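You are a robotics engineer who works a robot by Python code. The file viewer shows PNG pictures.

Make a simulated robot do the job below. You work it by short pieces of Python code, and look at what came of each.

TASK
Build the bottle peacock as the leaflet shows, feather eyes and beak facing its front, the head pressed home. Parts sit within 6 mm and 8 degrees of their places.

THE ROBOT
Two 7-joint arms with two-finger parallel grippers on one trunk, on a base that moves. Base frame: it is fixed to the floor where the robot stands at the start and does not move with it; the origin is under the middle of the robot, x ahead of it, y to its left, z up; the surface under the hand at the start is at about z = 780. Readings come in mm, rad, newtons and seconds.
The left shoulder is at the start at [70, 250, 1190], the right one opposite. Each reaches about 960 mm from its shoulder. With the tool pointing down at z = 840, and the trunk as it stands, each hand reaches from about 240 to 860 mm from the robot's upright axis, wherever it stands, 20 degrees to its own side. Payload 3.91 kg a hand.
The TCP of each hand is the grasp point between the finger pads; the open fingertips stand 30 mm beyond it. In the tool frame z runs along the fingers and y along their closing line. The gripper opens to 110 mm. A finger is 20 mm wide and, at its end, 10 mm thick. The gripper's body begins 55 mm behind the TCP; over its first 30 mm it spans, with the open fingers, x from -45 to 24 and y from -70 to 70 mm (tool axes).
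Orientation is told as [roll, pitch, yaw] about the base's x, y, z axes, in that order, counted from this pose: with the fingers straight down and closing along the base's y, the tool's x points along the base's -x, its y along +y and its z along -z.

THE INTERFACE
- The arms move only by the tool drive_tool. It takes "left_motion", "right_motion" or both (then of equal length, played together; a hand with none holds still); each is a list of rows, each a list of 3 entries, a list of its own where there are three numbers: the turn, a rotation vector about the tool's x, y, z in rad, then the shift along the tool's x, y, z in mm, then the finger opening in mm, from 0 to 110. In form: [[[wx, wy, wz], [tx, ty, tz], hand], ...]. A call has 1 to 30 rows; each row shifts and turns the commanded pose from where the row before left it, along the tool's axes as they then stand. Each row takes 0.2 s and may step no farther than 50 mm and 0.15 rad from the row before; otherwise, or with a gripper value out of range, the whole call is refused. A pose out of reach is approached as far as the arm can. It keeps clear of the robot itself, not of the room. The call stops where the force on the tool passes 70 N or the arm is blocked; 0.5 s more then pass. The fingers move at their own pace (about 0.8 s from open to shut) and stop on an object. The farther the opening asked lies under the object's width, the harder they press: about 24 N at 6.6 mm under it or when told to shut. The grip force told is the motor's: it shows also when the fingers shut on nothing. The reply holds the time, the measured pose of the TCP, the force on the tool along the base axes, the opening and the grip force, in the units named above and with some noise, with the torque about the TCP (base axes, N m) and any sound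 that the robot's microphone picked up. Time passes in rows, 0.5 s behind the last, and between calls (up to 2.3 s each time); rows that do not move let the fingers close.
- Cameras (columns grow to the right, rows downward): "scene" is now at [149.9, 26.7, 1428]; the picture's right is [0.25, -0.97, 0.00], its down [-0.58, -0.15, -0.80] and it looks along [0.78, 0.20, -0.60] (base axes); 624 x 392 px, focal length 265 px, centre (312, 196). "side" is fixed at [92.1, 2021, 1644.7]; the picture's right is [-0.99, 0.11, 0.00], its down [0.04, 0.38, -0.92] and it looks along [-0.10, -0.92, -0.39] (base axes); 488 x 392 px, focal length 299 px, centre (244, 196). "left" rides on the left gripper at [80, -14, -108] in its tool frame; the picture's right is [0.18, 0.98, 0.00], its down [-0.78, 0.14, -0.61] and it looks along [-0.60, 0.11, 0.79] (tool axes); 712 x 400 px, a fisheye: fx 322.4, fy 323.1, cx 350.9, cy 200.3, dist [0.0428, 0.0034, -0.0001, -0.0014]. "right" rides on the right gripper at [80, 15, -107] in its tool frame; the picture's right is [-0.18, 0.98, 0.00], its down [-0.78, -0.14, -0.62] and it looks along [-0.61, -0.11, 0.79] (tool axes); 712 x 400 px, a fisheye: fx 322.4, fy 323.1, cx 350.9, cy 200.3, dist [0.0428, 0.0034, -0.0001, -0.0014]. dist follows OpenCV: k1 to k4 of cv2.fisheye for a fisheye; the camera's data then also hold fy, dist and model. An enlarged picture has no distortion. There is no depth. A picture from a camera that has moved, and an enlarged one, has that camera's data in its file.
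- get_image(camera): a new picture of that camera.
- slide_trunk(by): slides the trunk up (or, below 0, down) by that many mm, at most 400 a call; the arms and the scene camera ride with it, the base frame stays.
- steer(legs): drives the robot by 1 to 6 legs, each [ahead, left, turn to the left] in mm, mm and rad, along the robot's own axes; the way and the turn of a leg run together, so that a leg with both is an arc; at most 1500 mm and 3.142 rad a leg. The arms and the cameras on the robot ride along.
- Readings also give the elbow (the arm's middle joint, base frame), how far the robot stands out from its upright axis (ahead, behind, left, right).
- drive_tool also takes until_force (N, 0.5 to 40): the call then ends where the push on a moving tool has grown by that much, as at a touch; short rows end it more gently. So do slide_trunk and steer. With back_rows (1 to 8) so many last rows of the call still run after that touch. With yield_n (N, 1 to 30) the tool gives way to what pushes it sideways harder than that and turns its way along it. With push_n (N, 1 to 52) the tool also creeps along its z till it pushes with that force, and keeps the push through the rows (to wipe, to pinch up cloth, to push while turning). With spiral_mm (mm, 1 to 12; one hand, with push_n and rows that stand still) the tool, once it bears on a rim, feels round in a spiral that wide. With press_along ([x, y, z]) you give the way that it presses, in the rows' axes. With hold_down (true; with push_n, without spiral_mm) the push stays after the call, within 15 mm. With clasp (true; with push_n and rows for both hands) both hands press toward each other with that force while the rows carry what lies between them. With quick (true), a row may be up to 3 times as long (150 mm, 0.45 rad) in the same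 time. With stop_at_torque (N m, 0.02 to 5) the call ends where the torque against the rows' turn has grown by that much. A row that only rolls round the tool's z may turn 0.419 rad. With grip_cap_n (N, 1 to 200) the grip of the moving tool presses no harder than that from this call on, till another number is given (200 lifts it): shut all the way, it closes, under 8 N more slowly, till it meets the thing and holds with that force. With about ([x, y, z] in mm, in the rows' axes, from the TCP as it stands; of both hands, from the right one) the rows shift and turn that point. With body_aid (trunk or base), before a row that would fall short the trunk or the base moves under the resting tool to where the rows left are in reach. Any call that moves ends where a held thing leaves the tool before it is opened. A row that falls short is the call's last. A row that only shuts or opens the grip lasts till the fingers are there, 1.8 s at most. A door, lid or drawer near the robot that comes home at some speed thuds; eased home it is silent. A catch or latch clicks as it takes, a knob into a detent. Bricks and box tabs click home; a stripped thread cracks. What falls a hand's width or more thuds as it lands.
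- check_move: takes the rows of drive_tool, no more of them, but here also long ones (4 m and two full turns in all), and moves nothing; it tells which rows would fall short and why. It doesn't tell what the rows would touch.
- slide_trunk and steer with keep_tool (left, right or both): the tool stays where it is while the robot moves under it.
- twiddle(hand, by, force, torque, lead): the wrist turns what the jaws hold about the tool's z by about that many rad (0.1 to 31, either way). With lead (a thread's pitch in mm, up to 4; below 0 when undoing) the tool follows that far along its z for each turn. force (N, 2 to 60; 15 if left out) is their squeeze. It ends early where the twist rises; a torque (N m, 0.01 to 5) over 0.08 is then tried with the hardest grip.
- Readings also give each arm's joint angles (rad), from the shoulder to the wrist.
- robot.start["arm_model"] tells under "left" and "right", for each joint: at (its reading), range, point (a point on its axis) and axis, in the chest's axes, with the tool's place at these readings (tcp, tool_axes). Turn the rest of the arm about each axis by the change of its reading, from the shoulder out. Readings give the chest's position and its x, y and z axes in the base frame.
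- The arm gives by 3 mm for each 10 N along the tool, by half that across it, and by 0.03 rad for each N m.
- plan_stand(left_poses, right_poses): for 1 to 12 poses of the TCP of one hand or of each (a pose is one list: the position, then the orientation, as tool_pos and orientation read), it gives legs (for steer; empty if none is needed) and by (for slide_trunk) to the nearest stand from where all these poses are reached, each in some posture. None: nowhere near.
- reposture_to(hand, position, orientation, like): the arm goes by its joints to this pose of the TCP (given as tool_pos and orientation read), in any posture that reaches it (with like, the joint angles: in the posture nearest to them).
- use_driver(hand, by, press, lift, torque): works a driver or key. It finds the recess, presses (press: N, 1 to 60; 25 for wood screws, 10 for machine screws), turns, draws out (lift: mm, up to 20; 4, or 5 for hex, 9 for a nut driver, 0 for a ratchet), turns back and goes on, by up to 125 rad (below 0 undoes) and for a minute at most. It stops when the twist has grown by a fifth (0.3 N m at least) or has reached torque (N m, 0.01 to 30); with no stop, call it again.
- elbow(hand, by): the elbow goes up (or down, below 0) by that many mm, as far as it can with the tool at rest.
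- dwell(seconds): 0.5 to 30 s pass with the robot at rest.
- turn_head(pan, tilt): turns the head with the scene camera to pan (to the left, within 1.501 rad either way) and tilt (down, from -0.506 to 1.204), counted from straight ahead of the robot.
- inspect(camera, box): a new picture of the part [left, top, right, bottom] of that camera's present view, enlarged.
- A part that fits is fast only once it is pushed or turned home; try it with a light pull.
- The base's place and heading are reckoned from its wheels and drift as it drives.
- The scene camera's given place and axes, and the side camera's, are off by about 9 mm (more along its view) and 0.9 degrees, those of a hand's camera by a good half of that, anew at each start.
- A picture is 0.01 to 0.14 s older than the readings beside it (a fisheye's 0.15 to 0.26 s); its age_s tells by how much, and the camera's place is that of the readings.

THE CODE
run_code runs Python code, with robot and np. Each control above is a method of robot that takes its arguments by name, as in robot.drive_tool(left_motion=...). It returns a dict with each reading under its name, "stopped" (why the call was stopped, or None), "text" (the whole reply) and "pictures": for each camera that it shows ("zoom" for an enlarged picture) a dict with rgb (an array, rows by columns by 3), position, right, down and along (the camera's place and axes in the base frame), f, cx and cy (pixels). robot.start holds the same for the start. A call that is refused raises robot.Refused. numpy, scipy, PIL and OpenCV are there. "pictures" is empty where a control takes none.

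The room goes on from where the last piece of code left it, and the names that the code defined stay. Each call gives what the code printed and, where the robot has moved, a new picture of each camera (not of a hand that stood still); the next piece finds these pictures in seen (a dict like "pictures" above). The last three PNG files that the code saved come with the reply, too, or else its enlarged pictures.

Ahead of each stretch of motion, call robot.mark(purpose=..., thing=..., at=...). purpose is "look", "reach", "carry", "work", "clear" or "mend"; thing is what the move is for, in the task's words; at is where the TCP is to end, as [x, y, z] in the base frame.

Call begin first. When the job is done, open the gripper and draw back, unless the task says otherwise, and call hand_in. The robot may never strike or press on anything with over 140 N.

Request:
begin()

```text
The code runs in /workdir/runs/start0.
time: 0.0
left_tool_pos: [517.3, 472.3, 1127.0]
left_orientation: [-0.001, 0.001, 0.001]
left_ft_force: [-0.5, -0.9, 1.1]
left_torque: [-0.02, 0.03, 0.03]
left_width: 109.9
left_grip_force: 0.1
left_joint angles: [1.288, 1.236, -0.869, 1.798, 1.573, -2.011, 0.531]
left_elbow: [214.8, 621.7, 1163.3]
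right_tool_pos: [577.0, -40.8, 1073.2]
right_orientation: [-0.003, 0.001, 0.0]
right_ft_force: [-0.5, 0.4, 0.8]
right_torque: [0.02, 0.0, 0.0]
right_width: 110.0
right_grip_force: 0.1
right_joint angles: [1.436, 0.354, -1.196, 1.667, -1.674, 1.906, -1.871]
right_elbow: [447.7, -372.0, 1146.2]
trunk travel left (down, up): [-625.0, 315.0]
robot x, y, heading: [1.0, 3.6, 0.002]
stands out: [625.0, 290.0, 703.0, 447.0]
chest position: [4.6, 1.6, 1190.6]
chest axes: [[1.0, 0.0, -0.0038], [0.0, 1.0, -0.0015], [0.0038, 0.0015, 1.0]]
head pan, tilt: [0.255, 0.637]
at 0 s; pictures: scene, right, left, side
```

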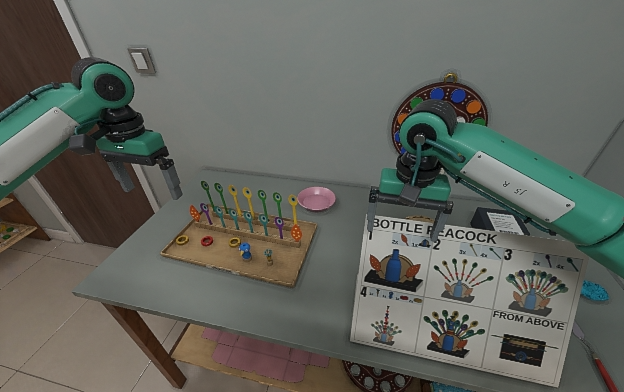

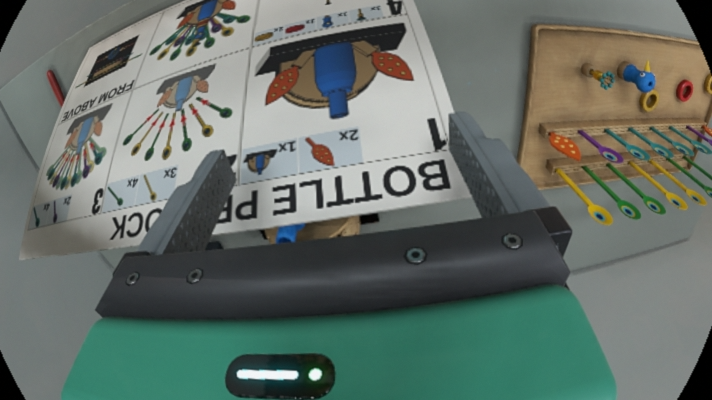

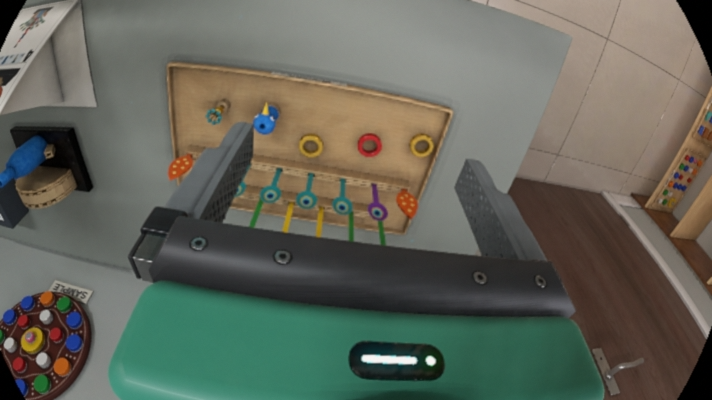

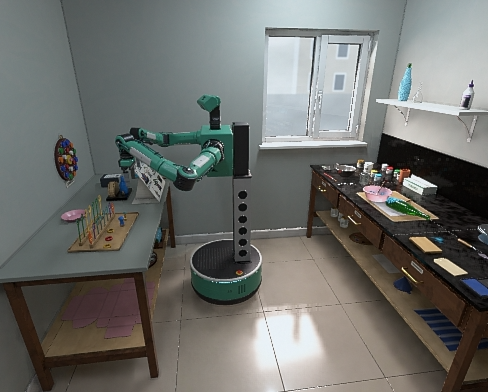

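```python
from PIL import Image
def sv(p,name,scale=1):
    im=Image.fromarray(p['rgb'])
    if scale!=1: im=im.resize((int(im.width*scale),int(im.height*scale)),Image.LANCZOS)
    im.save(name)
r=robot.inspect(camera='scene',box=[345,205,595,392]); z=r['pictures']['zoom']; print({k:(v if k!='rgb' else v.shape) for k,v in z.items()}); sv(z,'a.png')
r=robot.inspect(camera='scene',box=[150,165,345,295]); sv(r['pictures']['zoom'],'b.png')
r=robot.inspect(camera='side',box=[50,130,190,270]); sv(r['pictures']['zoom'],'c.png')
print(robot.start.keys())
print(robot.start['arm_model'])
```

```text
{'position': array([ 149.9,   26.7, 1428. ]), 'right': array([ 2.525e-01, -9.676e-01,  4.000e-04]), 'down': array([-0.5786, -0.1514, -0.8014]), 'along': array([ 0.7755,  0.2021, -0.5981]), 'f': 556.3, 'cx': -19.2, 'cy': -18.9, 'age_s': 0.105, 'rgb': (392, 624, 3)}
dict_keys(['stopped', 'text', 'time', 'left_tool_pos', 'left_orientation', 'left_ft_force', 'left_torque', 'left_width', 'left_grip_force', 'left_joint angles', 'left_elbow', 'right_tool_pos', 'right_orientation', 'right_ft_force', 'right_torque', 'right_width', 'right_grip_force', 'right_joint angles', 'right_elbow', 'trunk travel left (down, up)', 'robot x, y, heading', 'stands out', 'chest position', 'chest axes', 'head pan, tilt', 'pictures', 'arm_model'])
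{'left': {'at': [1.2877, 1.23552, -0.86987, 1.79751, 1.57324, -2.01027, 0.52988], 'range': [[-1.15192, 2.96706], [-0.40143, 2.56563], [-2.56563, 2.56563], [0.03491, 2.51327], [-2.86234, 2.86234], [-2.00713, 2.00713], [-3.00197, 3.00197]], 'point': [[65.4, 172.7, 0.8], [65.4, 248.3, 0.9], [103.4, 361.6, -9.8], [209.4, 621.0, -26.4], [311.6, 584.1, 24.7], [507.3, 468.8, 132.8], [507.7, 468.9, 77.8]], 'axis': [[0.0, -1.0, -0.0015], [0.2757, -0.0014, 0.9612], [-0.3162, -0.9445, 0.0893], [0.3747, -0.2108, -0.9029], [-0.7781, 0.458, -0.4299], [-0.505, -0.8631, -0.0053], [-0.007, -0.0021, 1.0]], 'slides': [False, False, False, False, False, False, False], 'tcp': [508.7, 469.2, -57.2], 'tool_axes': [[-1.0, -0.0005, -0.007], [-0.0005, 1.0, 0.0021], [0.007, 0.0021, -1.0]]}, 'right': {'at': [1.43623, 0.35517, -1.19607, 1.66661, -1.67395, 1.90555, -1.87187], 'range': [[-1.15192, 2.96706], [-0.40143, 2.56563], [-2.56563, 2.56563], [0.03491, 2.51327], [-2.86234, 2.86234], [-2.00713, 2.00713], [-3.00197, 3.00197]], 'point': [[65.4, -176.1, 0.3], [65.4, -251.7, 0.2], [177.0, -293.4, -14.5], [444.6, -373.3, -42.4], [496.8, -271.8, -4.9], [566.7, -45.1, 78.7], [567.1, -45.0, 23.7]], 'axis': [[0.0, -1.0, -0.0015], [-0.1303, 0.0014, -0.9915], [0.9296, -0.3476, -0.1227], [-0.0049, -0.3445, 0.9388], [0.278, 0.9013, 0.3322], [-0.955, 0.2966, -0.0057], [0.0066, 0.0019, -1.0]], 'slides': [False, False, False, False, False, False, False], 'tcp': [568.0, -44.7, -111.3], 'tool_axes': [[-1.0, 0.0001, -0.0066], [0.0001, 1.0, 0.0019], [0.0066, 0.0019, -1.0]]}}
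at 0 s; pictures: a.png, b.png, c.png
```

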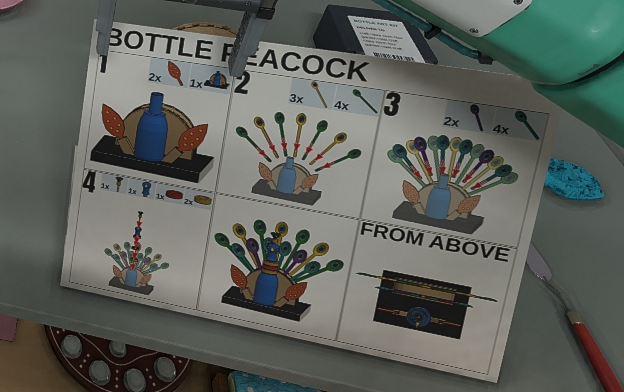

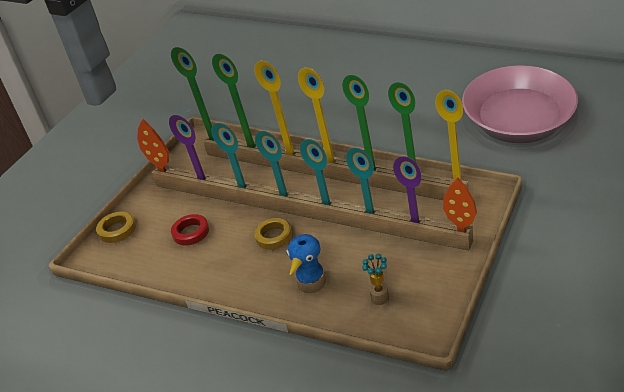

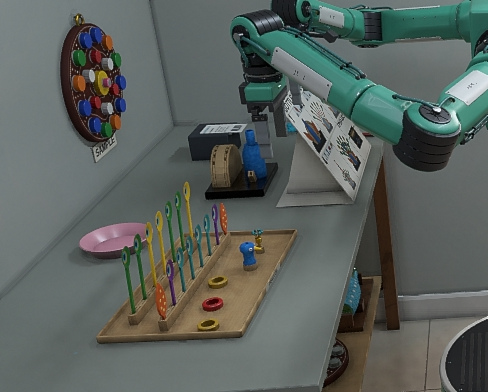

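```python
def zoom(cam,box,name=None,scale=1):
    r=robot.inspect(camera=cam,box=list(box)); z=r['pictures']['zoom']
    if name: sv(z,name,scale)
    return z
z1=zoom('scene',[355,225,455,300],'a.png',1.6)
z2=zoom('scene',[420,235,520,310],'b.png',1.6)
z3=zoom('scene',[490,240,590,325],'c.png',1.6)
```

```text
at 0 s; pictures: a.png, b.png, c.png
```

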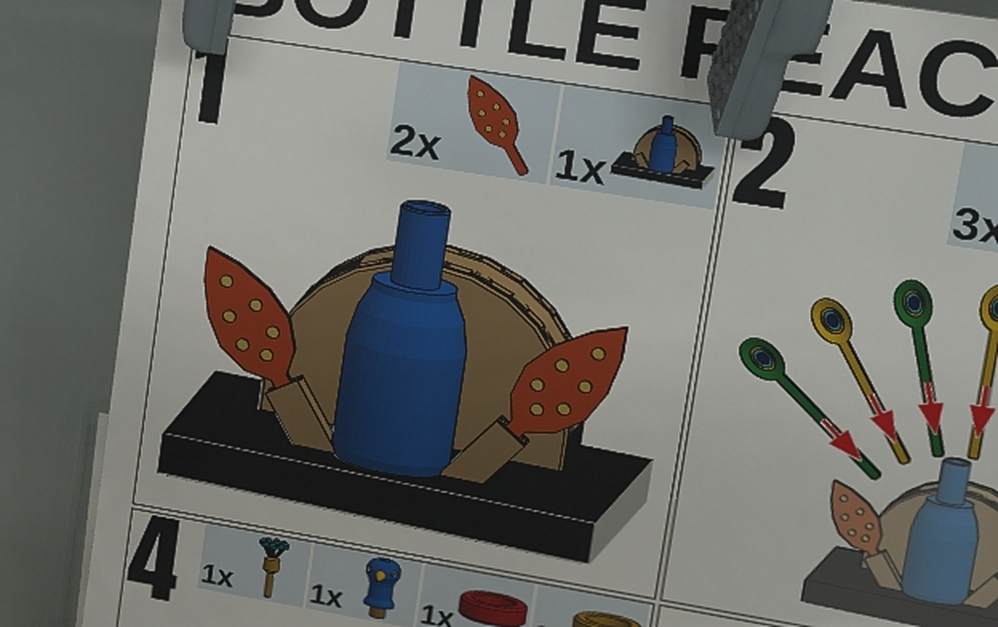

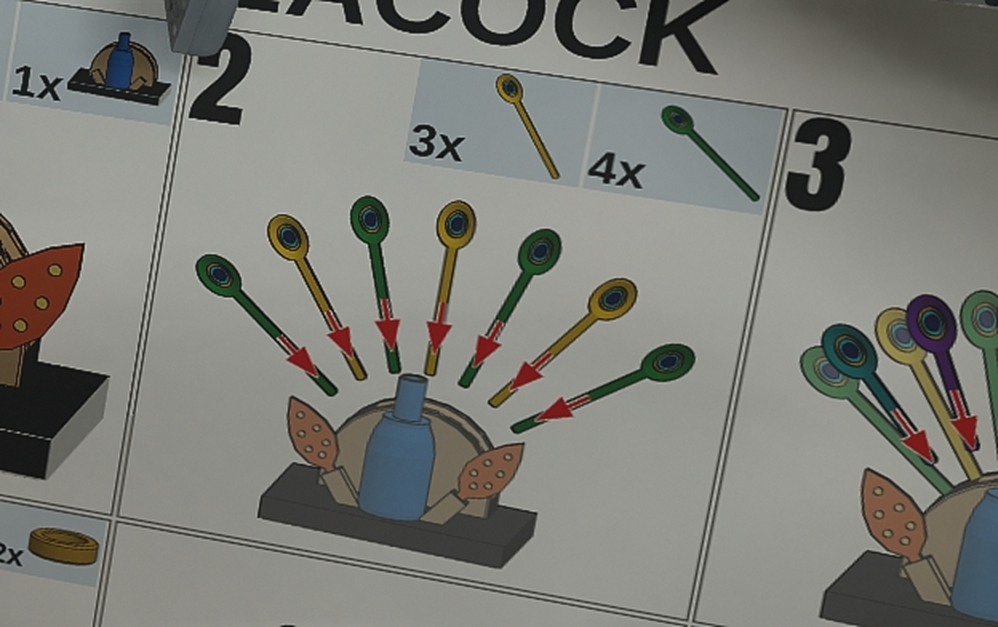

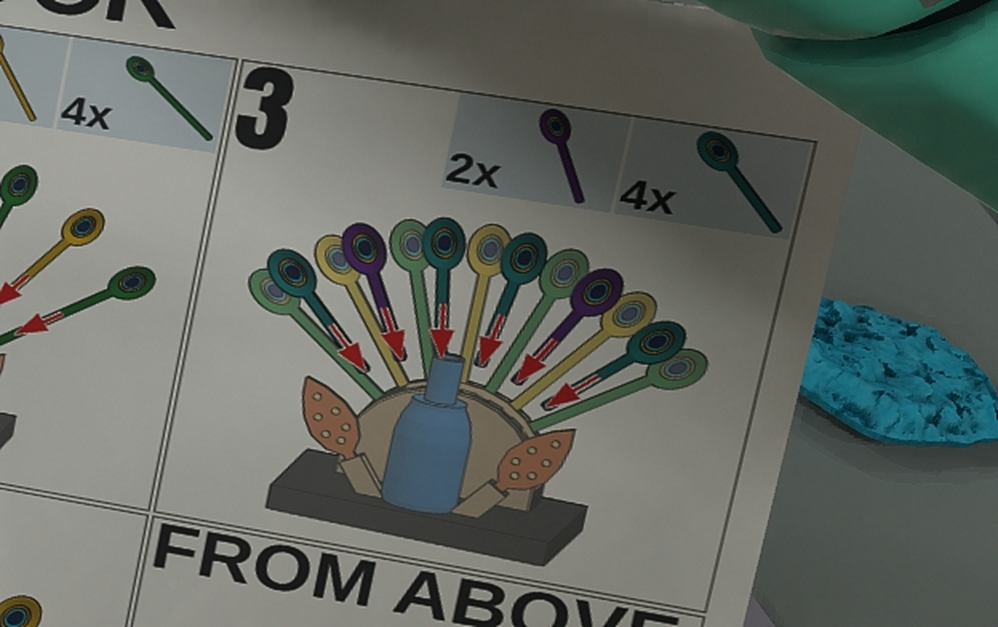

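```python
z4=zoom('scene',[345,280,435,352],'a.png',1.6)
z5=zoom('scene',[405,296,505,368],'b.png',1.6)
z6=zoom('scene',[480,308,580,380],'c.png',1.6)
```

```text
at 0 s; pictures: a.png, b.png, c.png
```

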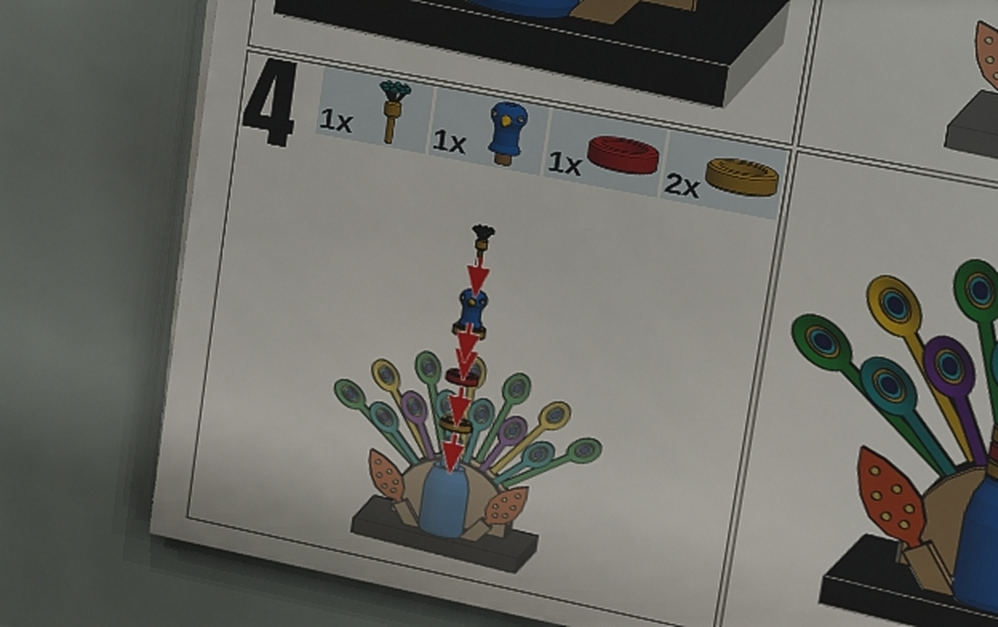

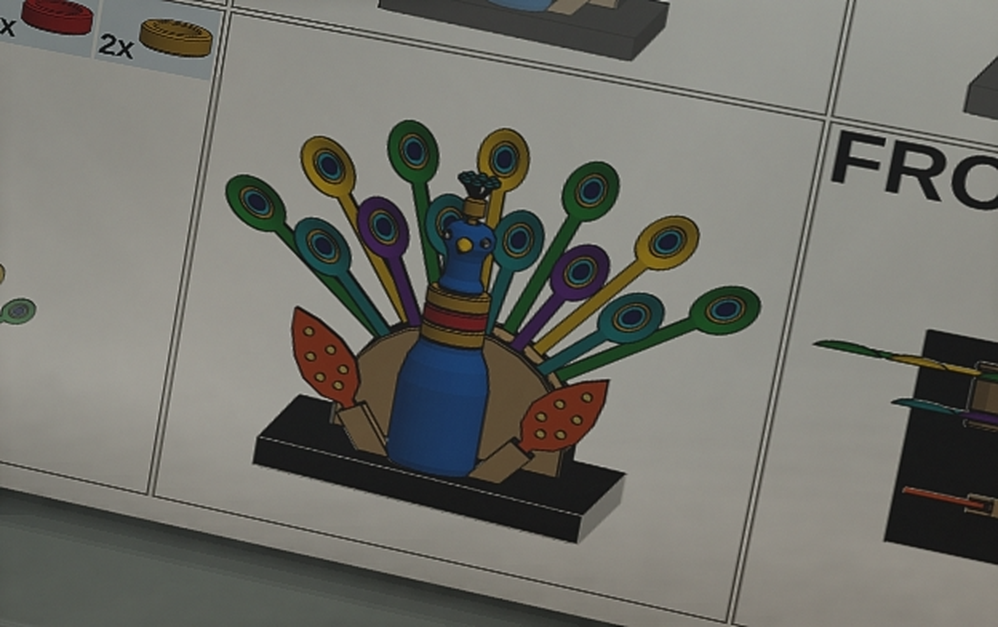

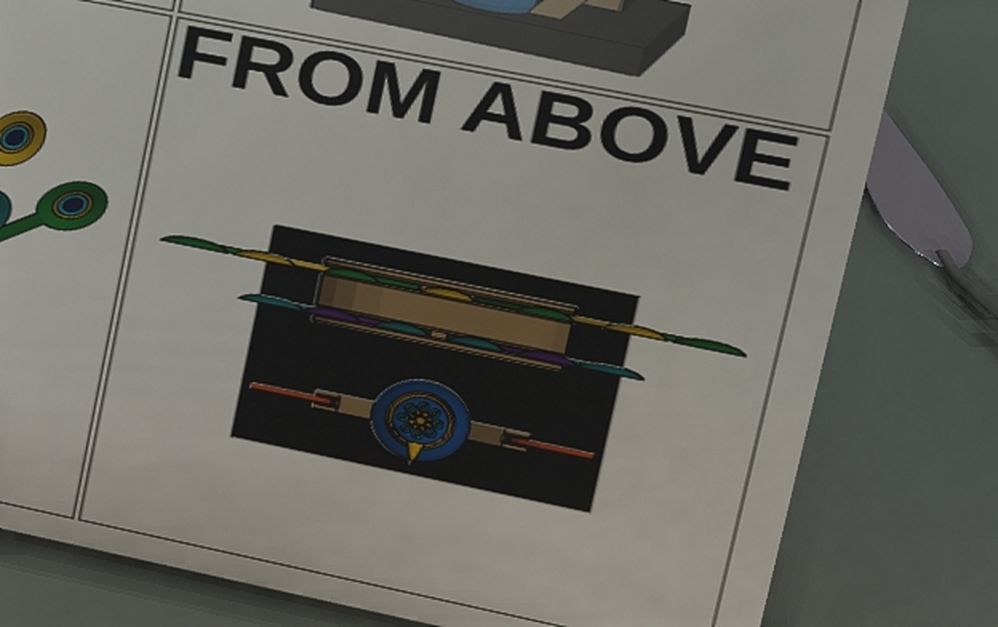

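```python
s1=zoom('side',[95,160,175,224],'a.png',2)
l1=zoom('left',[0,100,160,230],'b.png',1.6)
r1=zoom('right',[230,180,410,280],'c.png',1.4)
for z in (s1,l1,r1): print({k:(v if k!='rgb' else v.shape) for k,v in z.items()})
for c,z in robot.start['pictures'].items(): print(c,{k:(v if k!='rgb' else v.shape) for k,v in z.items()})
```

```text
{'position': array([  92.1, 2021. , 1644.7]), 'right': array([-0.9937,  0.1117,  0.    ]), 'down': array([ 0.0432,  0.3846, -0.9221]), 'along': array([-0.103 , -0.9163, -0.387 ]), 'f': 1824.1, 'cx': 908.9, 'cy': 220.4, 'age_s': 0.095, 'rgb': (392, 488, 3)}
{'position': array([ 436.1,  458.5, 1235.1]), 'right': array([-1.783e-01,  9.840e-01, -6.000e-04]), 'down': array([0.7758, 0.1409, 0.6151]), 'along': array([ 0.6053,  0.1092, -0.7884]), 'f': 634.4, 'cx': 1131.7, 'cy': 471.6, 'age_s': 0.208, 'rgb': (712, 712, 3)}
{'position': array([ 496.7,  -27.5, 1179.8]), 'right': array([ 1.786e-01,  9.839e-01, -7.000e-04]), 'down': array([ 0.7757, -0.1403,  0.6153]), 'along': array([ 0.6053, -0.1104, -0.7883]), 'f': 1212.8, 'cx': 483.2, 'cy': 236.7, 'age_s': 0.186, 'rgb': (712, 712, 3)}
scene {'position': array([ 149.9,   26.7, 1428. ]), 'right': array([ 2.525e-01, -9.676e-01,  4.000e-04]), 'down': array([-0.5786, -0.1514, -0.8014]), 'along': array([ 0.7755,  0.2021, -0.5981]), 'f': 265.4, 'cx': 312.0, 'cy': 196.0, 'age_s': 0.105, 'rgb': (392, 624, 3)}
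right {'position': array([ 496.7,  -27.5, 1179.8]), 'right': array([ 1.786e-01,  9.839e-01, -7.000e-04]), 'down': array([ 0.7757, -0.1403,  0.6153]), 'along': array([ 0.6053, -0.1104, -0.7883]), 'f': 322.4, 'cx': 350.9, 'cy': 200.3, 'fy': 323.1, 'dist': array([ 0.0428,  0.0034, -0.0001, -0.0014]), 'model': 'fisheye', 'age_s': 0.186, 'rgb': (400, 712, 3)}
left {'position': array([ 436.1,  458.5, 1235.1]), 'right': array([-1.783e-01,  9.840e-01, -6.000e-04]), 'down': array([0.7758, 0.1409, 0.6151]), 'along': array([ 0.6053,  0.1092, -0.7884]), 'f': 322.4, 'cx': 350.9, 'cy': 200.3, 'fy': 323.1, 'dist': array([ 0.0428,  0.0034, -0.0001, -0.0014]), 'model': 'fisheye', 'age_s': 0.208, 'rgb': (400, 712, 3)}
side {'position': array([  92.1, 2021. , 1644.7]), 'right': array([-0.9937,  0.1117,  0.    ]), 'down': array([ 0.0432,  0.3846, -0.9221]), 'along': array([-0.103 , -0.9163, -0.387 ]), 'f': 299.0, 'cx': 244.0, 'cy': 196.0, 'age_s': 0.095, 'rgb': (392, 488, 3)}
at 0 s; pictures: a.png, b.png, c.png
```

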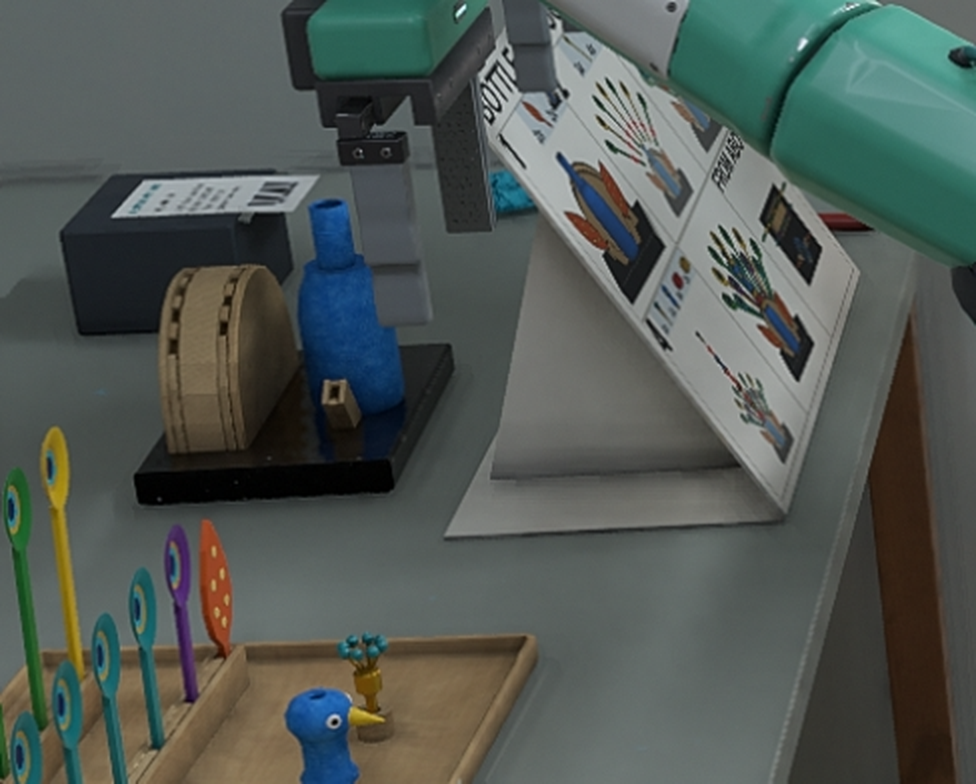

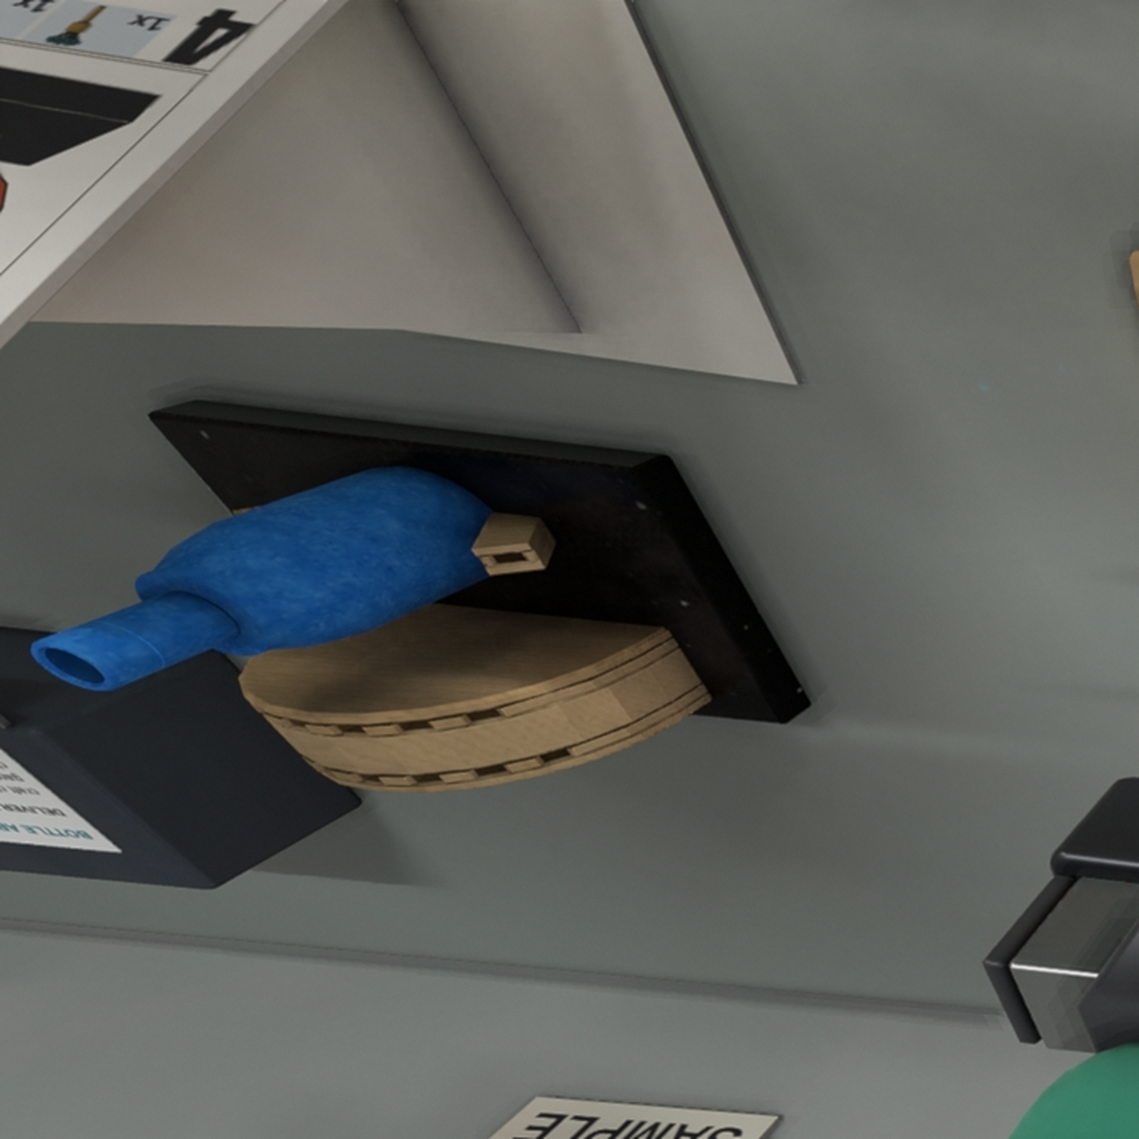

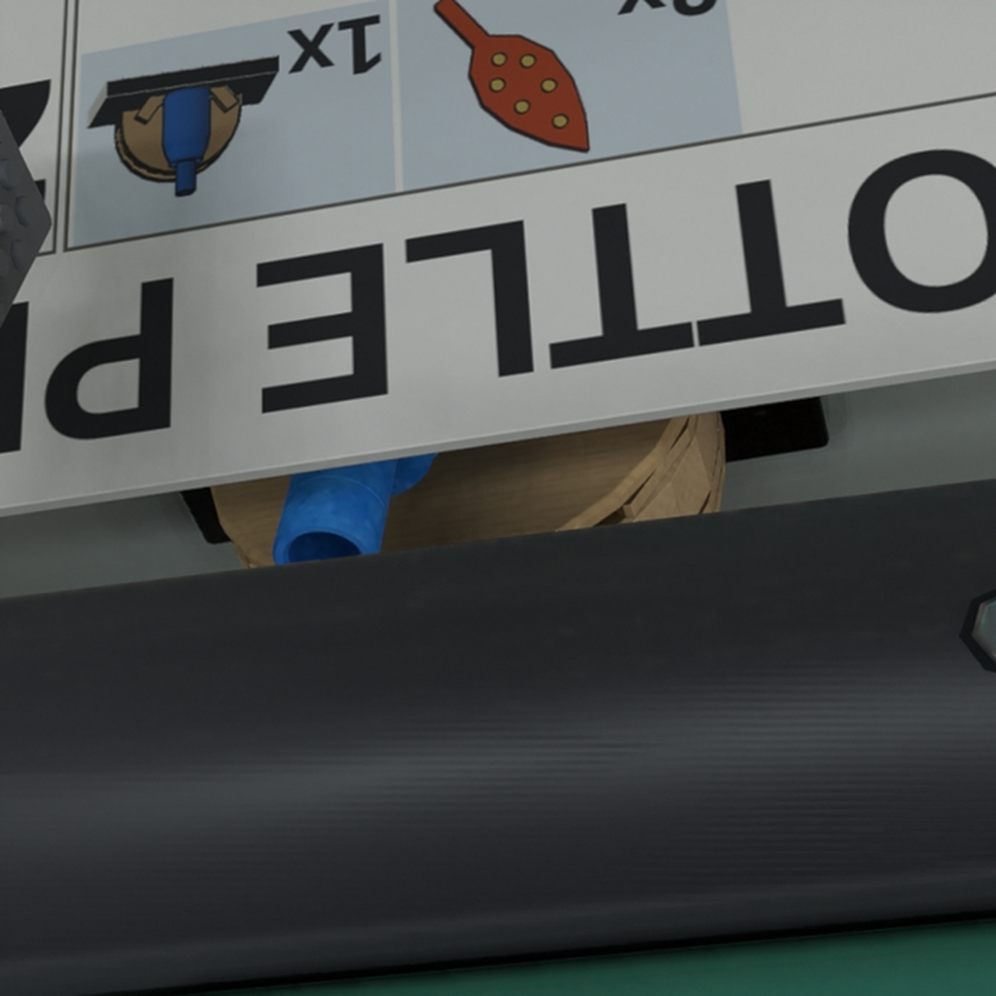

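```python
import cv2, pickle, time
from scipy.spatial.transform import Rotation as Rot
from scipy.optimize import least_squares
np.set_printoptions(precision=2,suppress=True,linewidth=160)
def camR(p): 
    M=np.array([p['right'],p['down'],p['along']],float).T
    u,s,vt=np.linalg.svd(M); return u@vt
def proj(p,P):
    P=np.atleast_2d(np.array(P,float)); q=(P-p['position'])@camR(p)
    if p.get('model')=='fisheye':
        r=np.hypot(q[:,0],q[:,1]); th=np.arctan2(r,q[:,2]); k=p['dist']
        d=th*(1+k[0]*th**2+k[1]*th**4+k[2]*th**6+k[3]*th**8)
        return np.c_[p['cx']+p['f']*d*q[:,0]/r,p['cy']+p['fy']*d*q[:,1]/r]
    return np.c_[p['cx']+p['f']*q[:,0]/q[:,2],p['cy']+p.get('fy',p['f'])*q[:,1]/q[:,2]]
def ray(p,uv):
    x=(uv[0]-p['cx'])/p['f']; y=(uv[1]-p['cy'])/p.get('fy',p['f'])
    if p.get('model')=='fisheye':
        d=np.hypot(x,y); th=d; k=p['dist']
        for i in range(20): th=d/(1+k[0]*th**2+k[1]*th**4+k[2]*th**6+k[3]*th**8)
        v=np.array([np.sin(th)*x/d,np.sin(th)*y/d,np.cos(th)])
    else: v=np.array([x,y,1.])
    v=camR(p)@v; return np.array(p['position'],float),v/np.linalg.norm(v)
def onz(p,uv,z):
    o,v=ray(p,uv); return o+v*(z-o[2])/v[2]
def tri(obs):
    A=np.zeros((3,3));b=np.zeros(3);rs=[ray(p,uv) for p,uv in obs]
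    for o,v in rs:
        M=np.eye(3)-np.outer(v,v);A+=M;b+=M@o
    P=np.linalg.solve(A,b)
    return P,[round(float(np.linalg.norm(np.cross(P-o,v))),1) for o,v in rs]
t_sc=zoom('scene',[160,170,320,290],'a.png',2)
t_l=zoom('left',[160,50,460,250],'b.png',1.6)
t_sd=zoom('side',[60,190,145,258],'c.png',2)
S0=robot.start
```

```text
at 0 s; pictures: a.png, b.png, c.png
```

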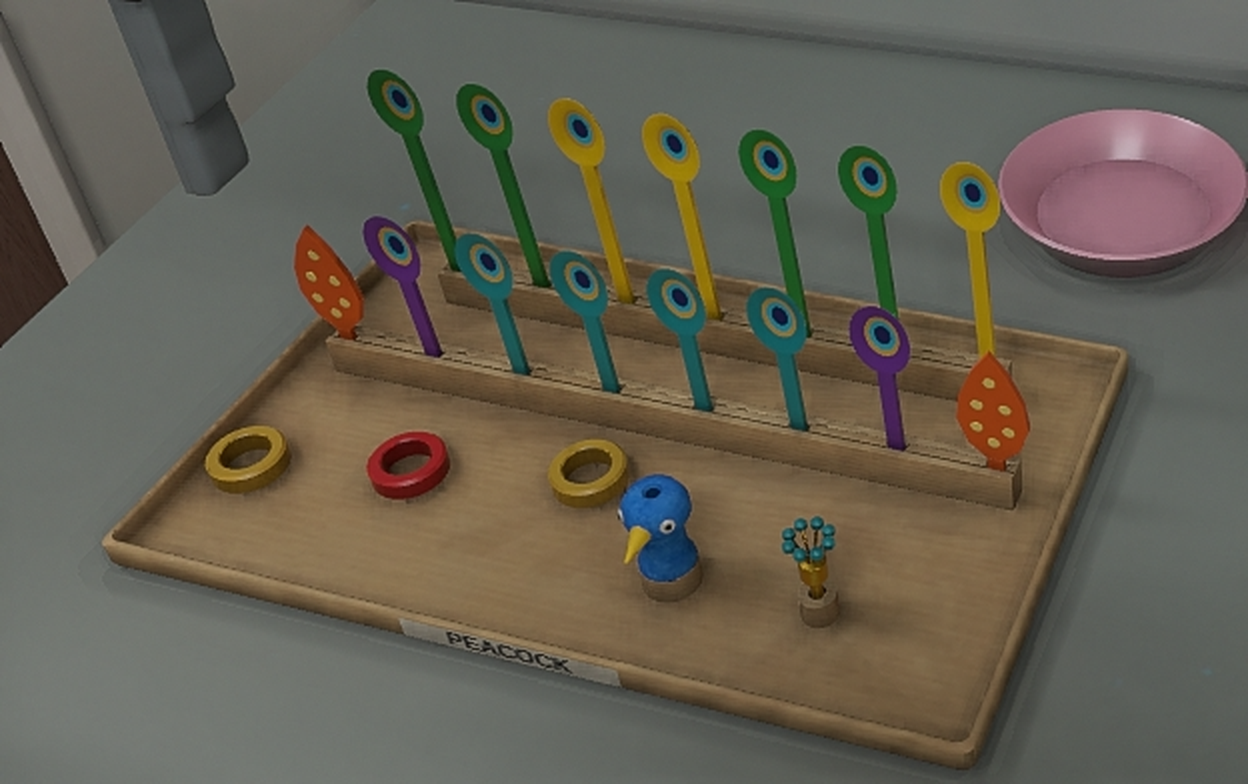

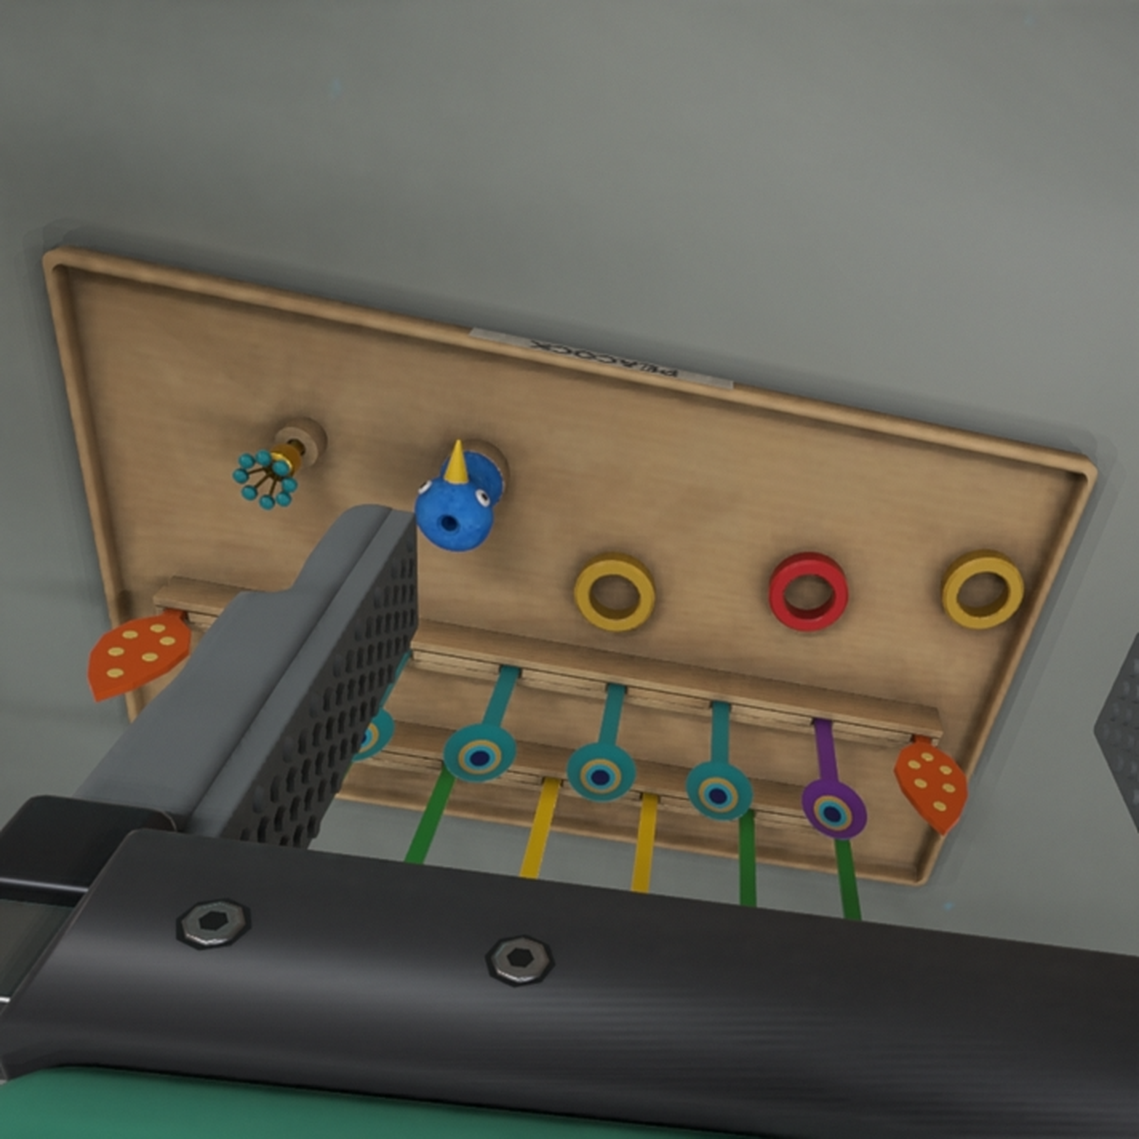

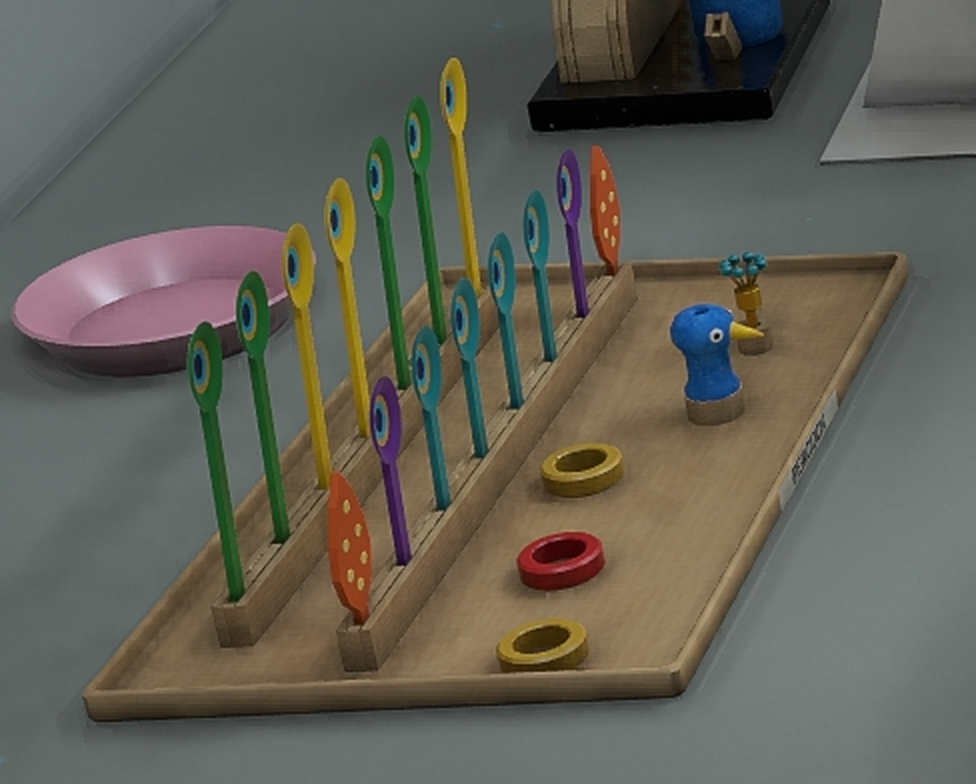

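```python
def U(uv,s): return (np.array(uv,float)+0.5)/s-0.5
feat={
'FL':dict(sc=(103,541),l=(1098,465),sd=(682,668)),
'FR':dict(sc=(972,748),l=(47,255),sd=(905,255)),
'BL':dict(sc=(410,222),l=(922,884),sd=(85,692)),
's1':dict(sc=(395,246),l=(832,814),sd=(382,420)),
's2':dict(sc=(488,263),l=(717,796),sd=(423,370)),
's3':dict(sc=(582,280),l=(600,776),sd=(461,320)),
's4':dict(sc=(680,297),l=(479,758),sd=(497,273)),
's5':dict(sc=(779,316),sd=(531,230)),
's6':dict(sc=(882,335),sd=(565,188)),
'L1':dict(sc=(399,98),sd=(200,368)),
'L2':dict(sc=(488,113),sd=(248,316)),
'L3':dict(sc=(580,129),sd=(294,267)),
'L4':dict(sc=(675,144),sd=(336,220)),
'L5':dict(sc=(771,160),sd=(376,176)),
'L6':dict(sc=(870,176),sd=(414,134)),
'L7':dict(sc=(972,192),sd=(450,96)),
'wLtip':dict(sc=(307,226),l=(945,834),sd=(336,472)),
'wRtip':dict(sc=(990,351),l=(97,700),sd=(597,146)),
'beak':dict(sc=(627,563),l=(458,439),sd=(766,334)),
'hole':dict(sc=(652,493),l=(449,522),sd=(701,311)),
'ringA':dict(sc=(246,451),l=(983,594),sd=(541,637)),
'ringB':dict(sc=(407,457),l=(809,595),sd=(561,552)),
'ringC':dict(sc=(587,464),l=(615,596),sd=(582,462)),
'crest':dict(sc=(809,538),l=(265,480),sd=(742,264)),
}
cams={'sc':(t_sc,2),'l':(t_l,1.6),'sd':(t_sd,2)}
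for k,f in feat.items():
    P,e=tri([(cams[c][0],U(uv,cams[c][1])) for c,uv in f.items()]); print(k,P,e)
# peacock
for k,(a,b) in {'neck':((72,663),(328,205)),'baseFLtop':((637,466),(391,461)),'baseBLtop':((785,722),(136,475)),'baseFRtop':((150,414),(451,345)),'sock':((508,557),(334,391)),'baseFLbot':((668,456),(391,490))}.items():
    print(k,tri([(l1,U(a,1.6)),(s1,U(b,2))]))
P=S0['pictures']
print('leaflet TL',tri([(P['scene'],(369,214)),(P['right'],(459,178))]))
print('leaflet TR',tri([(P['scene'],(587,249)),(P['right'],(19,259))]))
print('table', onz(P['scene'],(72,291),780),onz(P['scene'],(350,355),780), onz(P['scene'],(200,168),780))
print('leaflet bottom', onz(P['scene'],(350,340),785),onz(P['scene'],(559,388),785))
```

```text
FL [580.23 634.87 791.96] [10.3, 5.3, 7.6]
FR [576.55 195.56 784.44] [6.9, 7.6, 7.8]
BL [836.91 630.03 792.94] [10.9, 4.9, 9.0]
s1 [724.84 545.22 878.18] [9.1, 4.4, 7.2]
s2 [724.74 493.17 877.04] [8.4, 4.7, 6.6]
s3 [723.96 441.14 876.85] [7.9, 4.9, 6.9]
s4 [723.87 388.63 876.58] [7.4, 5.3, 6.8]
s5 [722.73 331.82 876.3 ] [5.9, 5.9]
s6 [721.6  278.92 876.36] [5.3, 5.3]
L1 [786.93 566.96 921.38] [6.8, 6.8]
L2 [785.97 514.66 921.3 ] [6.4, 6.4]
L3 [784.84 461.9  921.03] [6.1, 6.1]
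L4 [784.31 409.03 921.2 ] [5.7, 5.7]
L5 [783.34 356.73 921.34] [5.5, 5.5]
L6 [782.39 304.22 921.66] [5.1, 5.1]
L7 [781.85 251.84 921.36] [4.3, 4.3]
wLtip [726.27 597.08 879.9 ] [9.4, 4.6, 7.6]
wRtip [722.71 230.25 875.86] [5.7, 7.0, 6.5]
beak [605.54 366.22 823.61] [8.4, 6.2, 7.4]
hole [635.37 366.19 838.25] [8.4, 6.0, 7.9]
ringA [649.08 605.1  793.46] [10.9, 5.1, 8.8]
ringB [665.47 524.56 791.65] [9.6, 5.6, 7.8]
ringC [683.05 433.83 790.99] [8.6, 6.0, 7.2]
crest [635.65 290.03 828.04] [7.7, 6.3, 7.9]
neck (array([ 738.24, -109.43,  936.  ]), [2.8, 2.8])
baseFLtop (array([697.54, -11.8 , 812.16]), [1.7, 1.7])
baseBLtop (array([840.72, -13.17, 808.66]), [2.3, 2.3])
baseFRtop (array([ 706.92, -199.29,  812.95]), [0.4, 0.4])
sock (array([737.35, -59.58, 838.24]), [2.1, 2.1])
baseFLbot (array([702.52, -18.85, 791.06]), [1.4, 1.4])
leaflet TL (array([ 592.09,   13.34, 1057.32]), [6.2, 6.2])
leaflet TR (array([ 616.75, -394.38, 1043.25]), [0.7, 0.7])
table [398.78 775.38 780.  ] [429.38  10.41 780.  ] [1070.68  816.82  780.  ]
leaflet bottom [459.75  15.15 785.  ] [ 473.14 -414.48  785.  ]
at 0 s; pictures: none, as the robot has not moved
```

```python
l2=zoom('left',[10,150,90,215],'a.png',1.5)
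r2=zoom('right',[540,120,700,240],'b.png',1.5)
sd2=zoom('side',[110,135,160,190],'c.png',2)
for z in (l2,r2,sd2): print({k:(v if k!='rgb' else v.shape) for k,v in z.items()})
```

```text
{'position': array([ 436.1,  458.5, 1235.1]), 'right': array([-0.18,  0.98, -0.  ]), 'down': array([0.78, 0.14, 0.62]), 'along': array([ 0.61,  0.11, -0.79]), 'f': 1166.6, 'cx': 1884.1, 'cy': 454.4, 'age_s': 0.208, 'rgb': (712, 712, 3)}
{'position': array([ 496.7,  -27.5, 1179.8]), 'right': array([ 0.18,  0.98, -0.  ]), 'down': array([ 0.78, -0.14,  0.62]), 'along': array([ 0.61, -0.11, -0.79]), 'f': 660.2, 'cx': -431.3, 'cy': 423.7, 'age_s': 0.186, 'rgb': (712, 712, 3)}
{'position': array([  92.1, 2021. , 1644.7]), 'right': array([-0.99,  0.11,  0.  ]), 'down': array([ 0.04,  0.38, -0.92]), 'along': array([-0.1 , -0.92, -0.39]), 'f': 2131.3, 'cx': 1020.9, 'cy': 434.8, 'age_s': 0.095, 'rgb': (392, 488, 3)}
at 0 s; pictures: a.png, b.png, c.png
```

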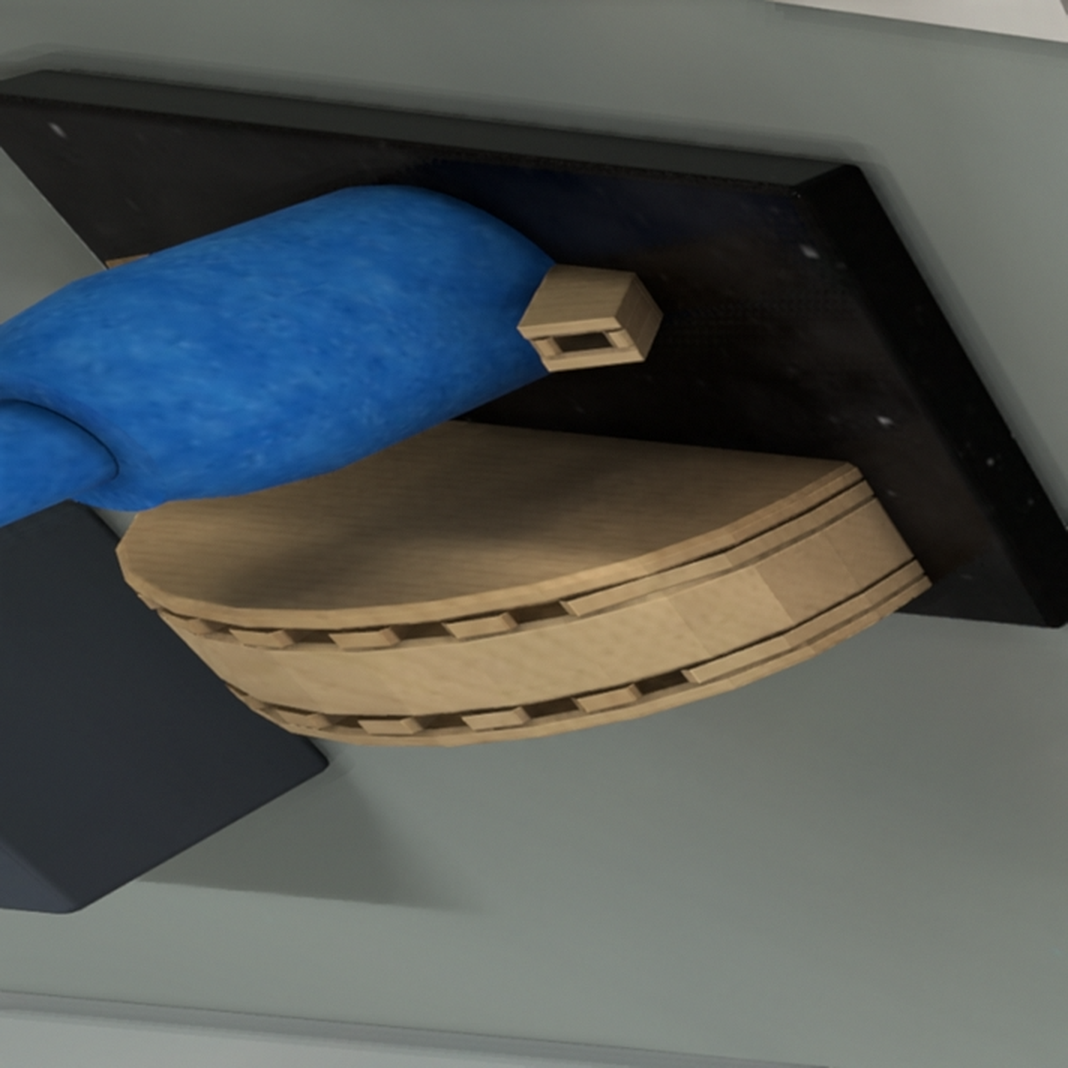

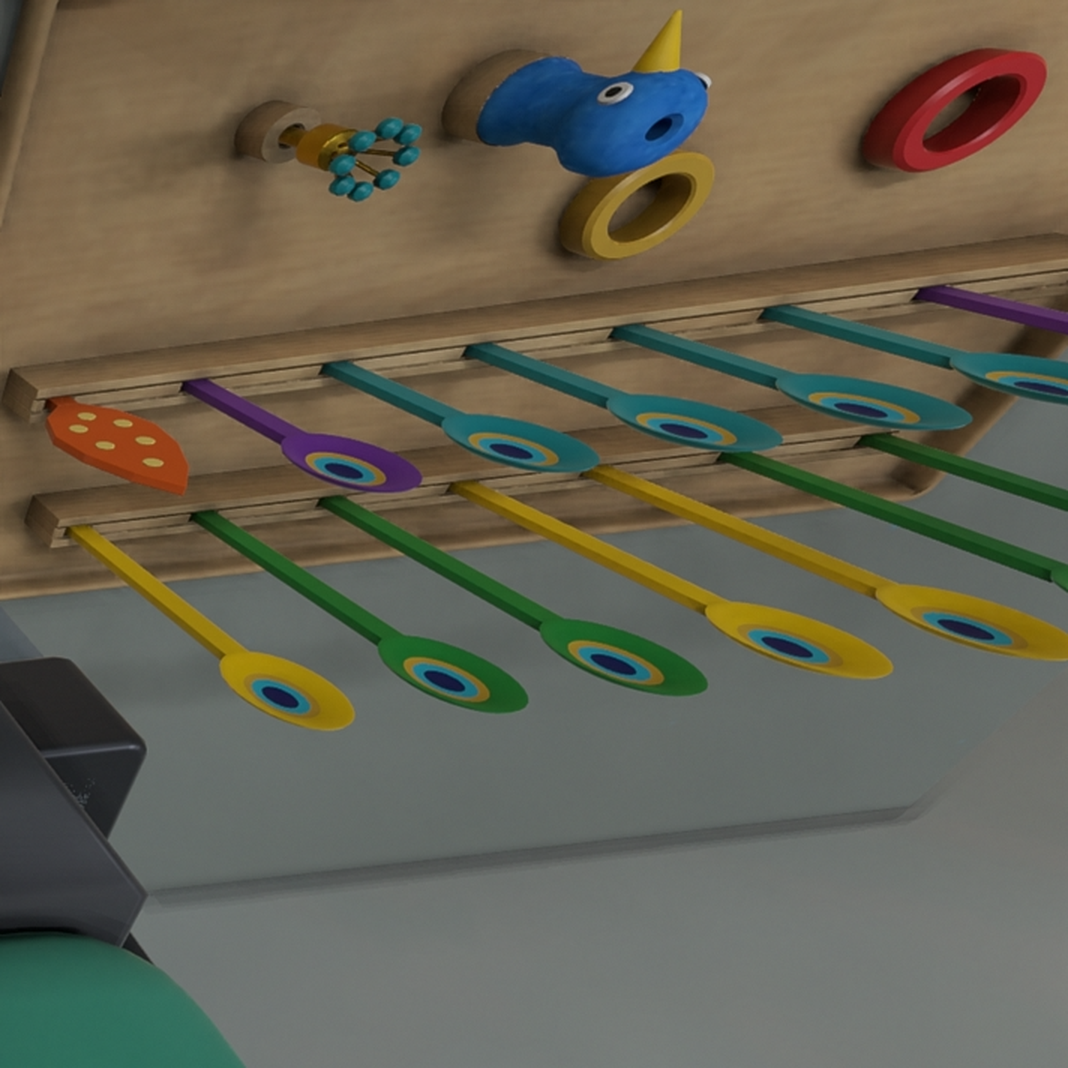

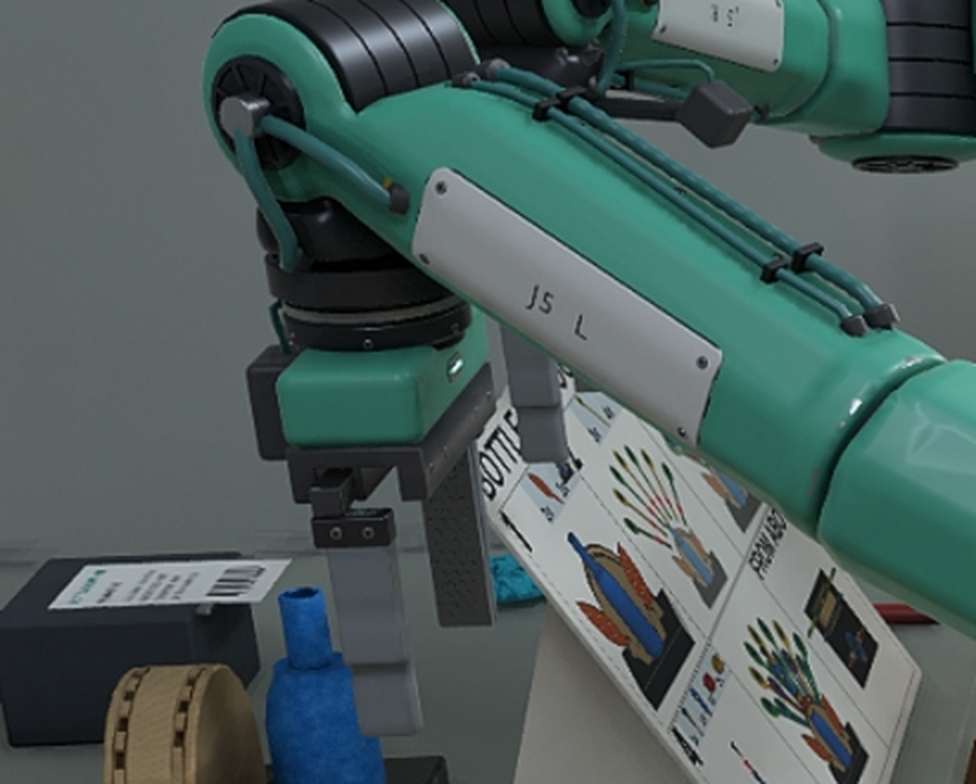

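```python
g1=zoom('scene',[355,140,475,240],'a.png',2)
g2=zoom('scene',[60,100,200,205],'b.png',2)
g3=zoom('side',[100,85,280,310],'c.png',2)
```

```text
at 0 s; pictures: a.png, b.png, c.png
```

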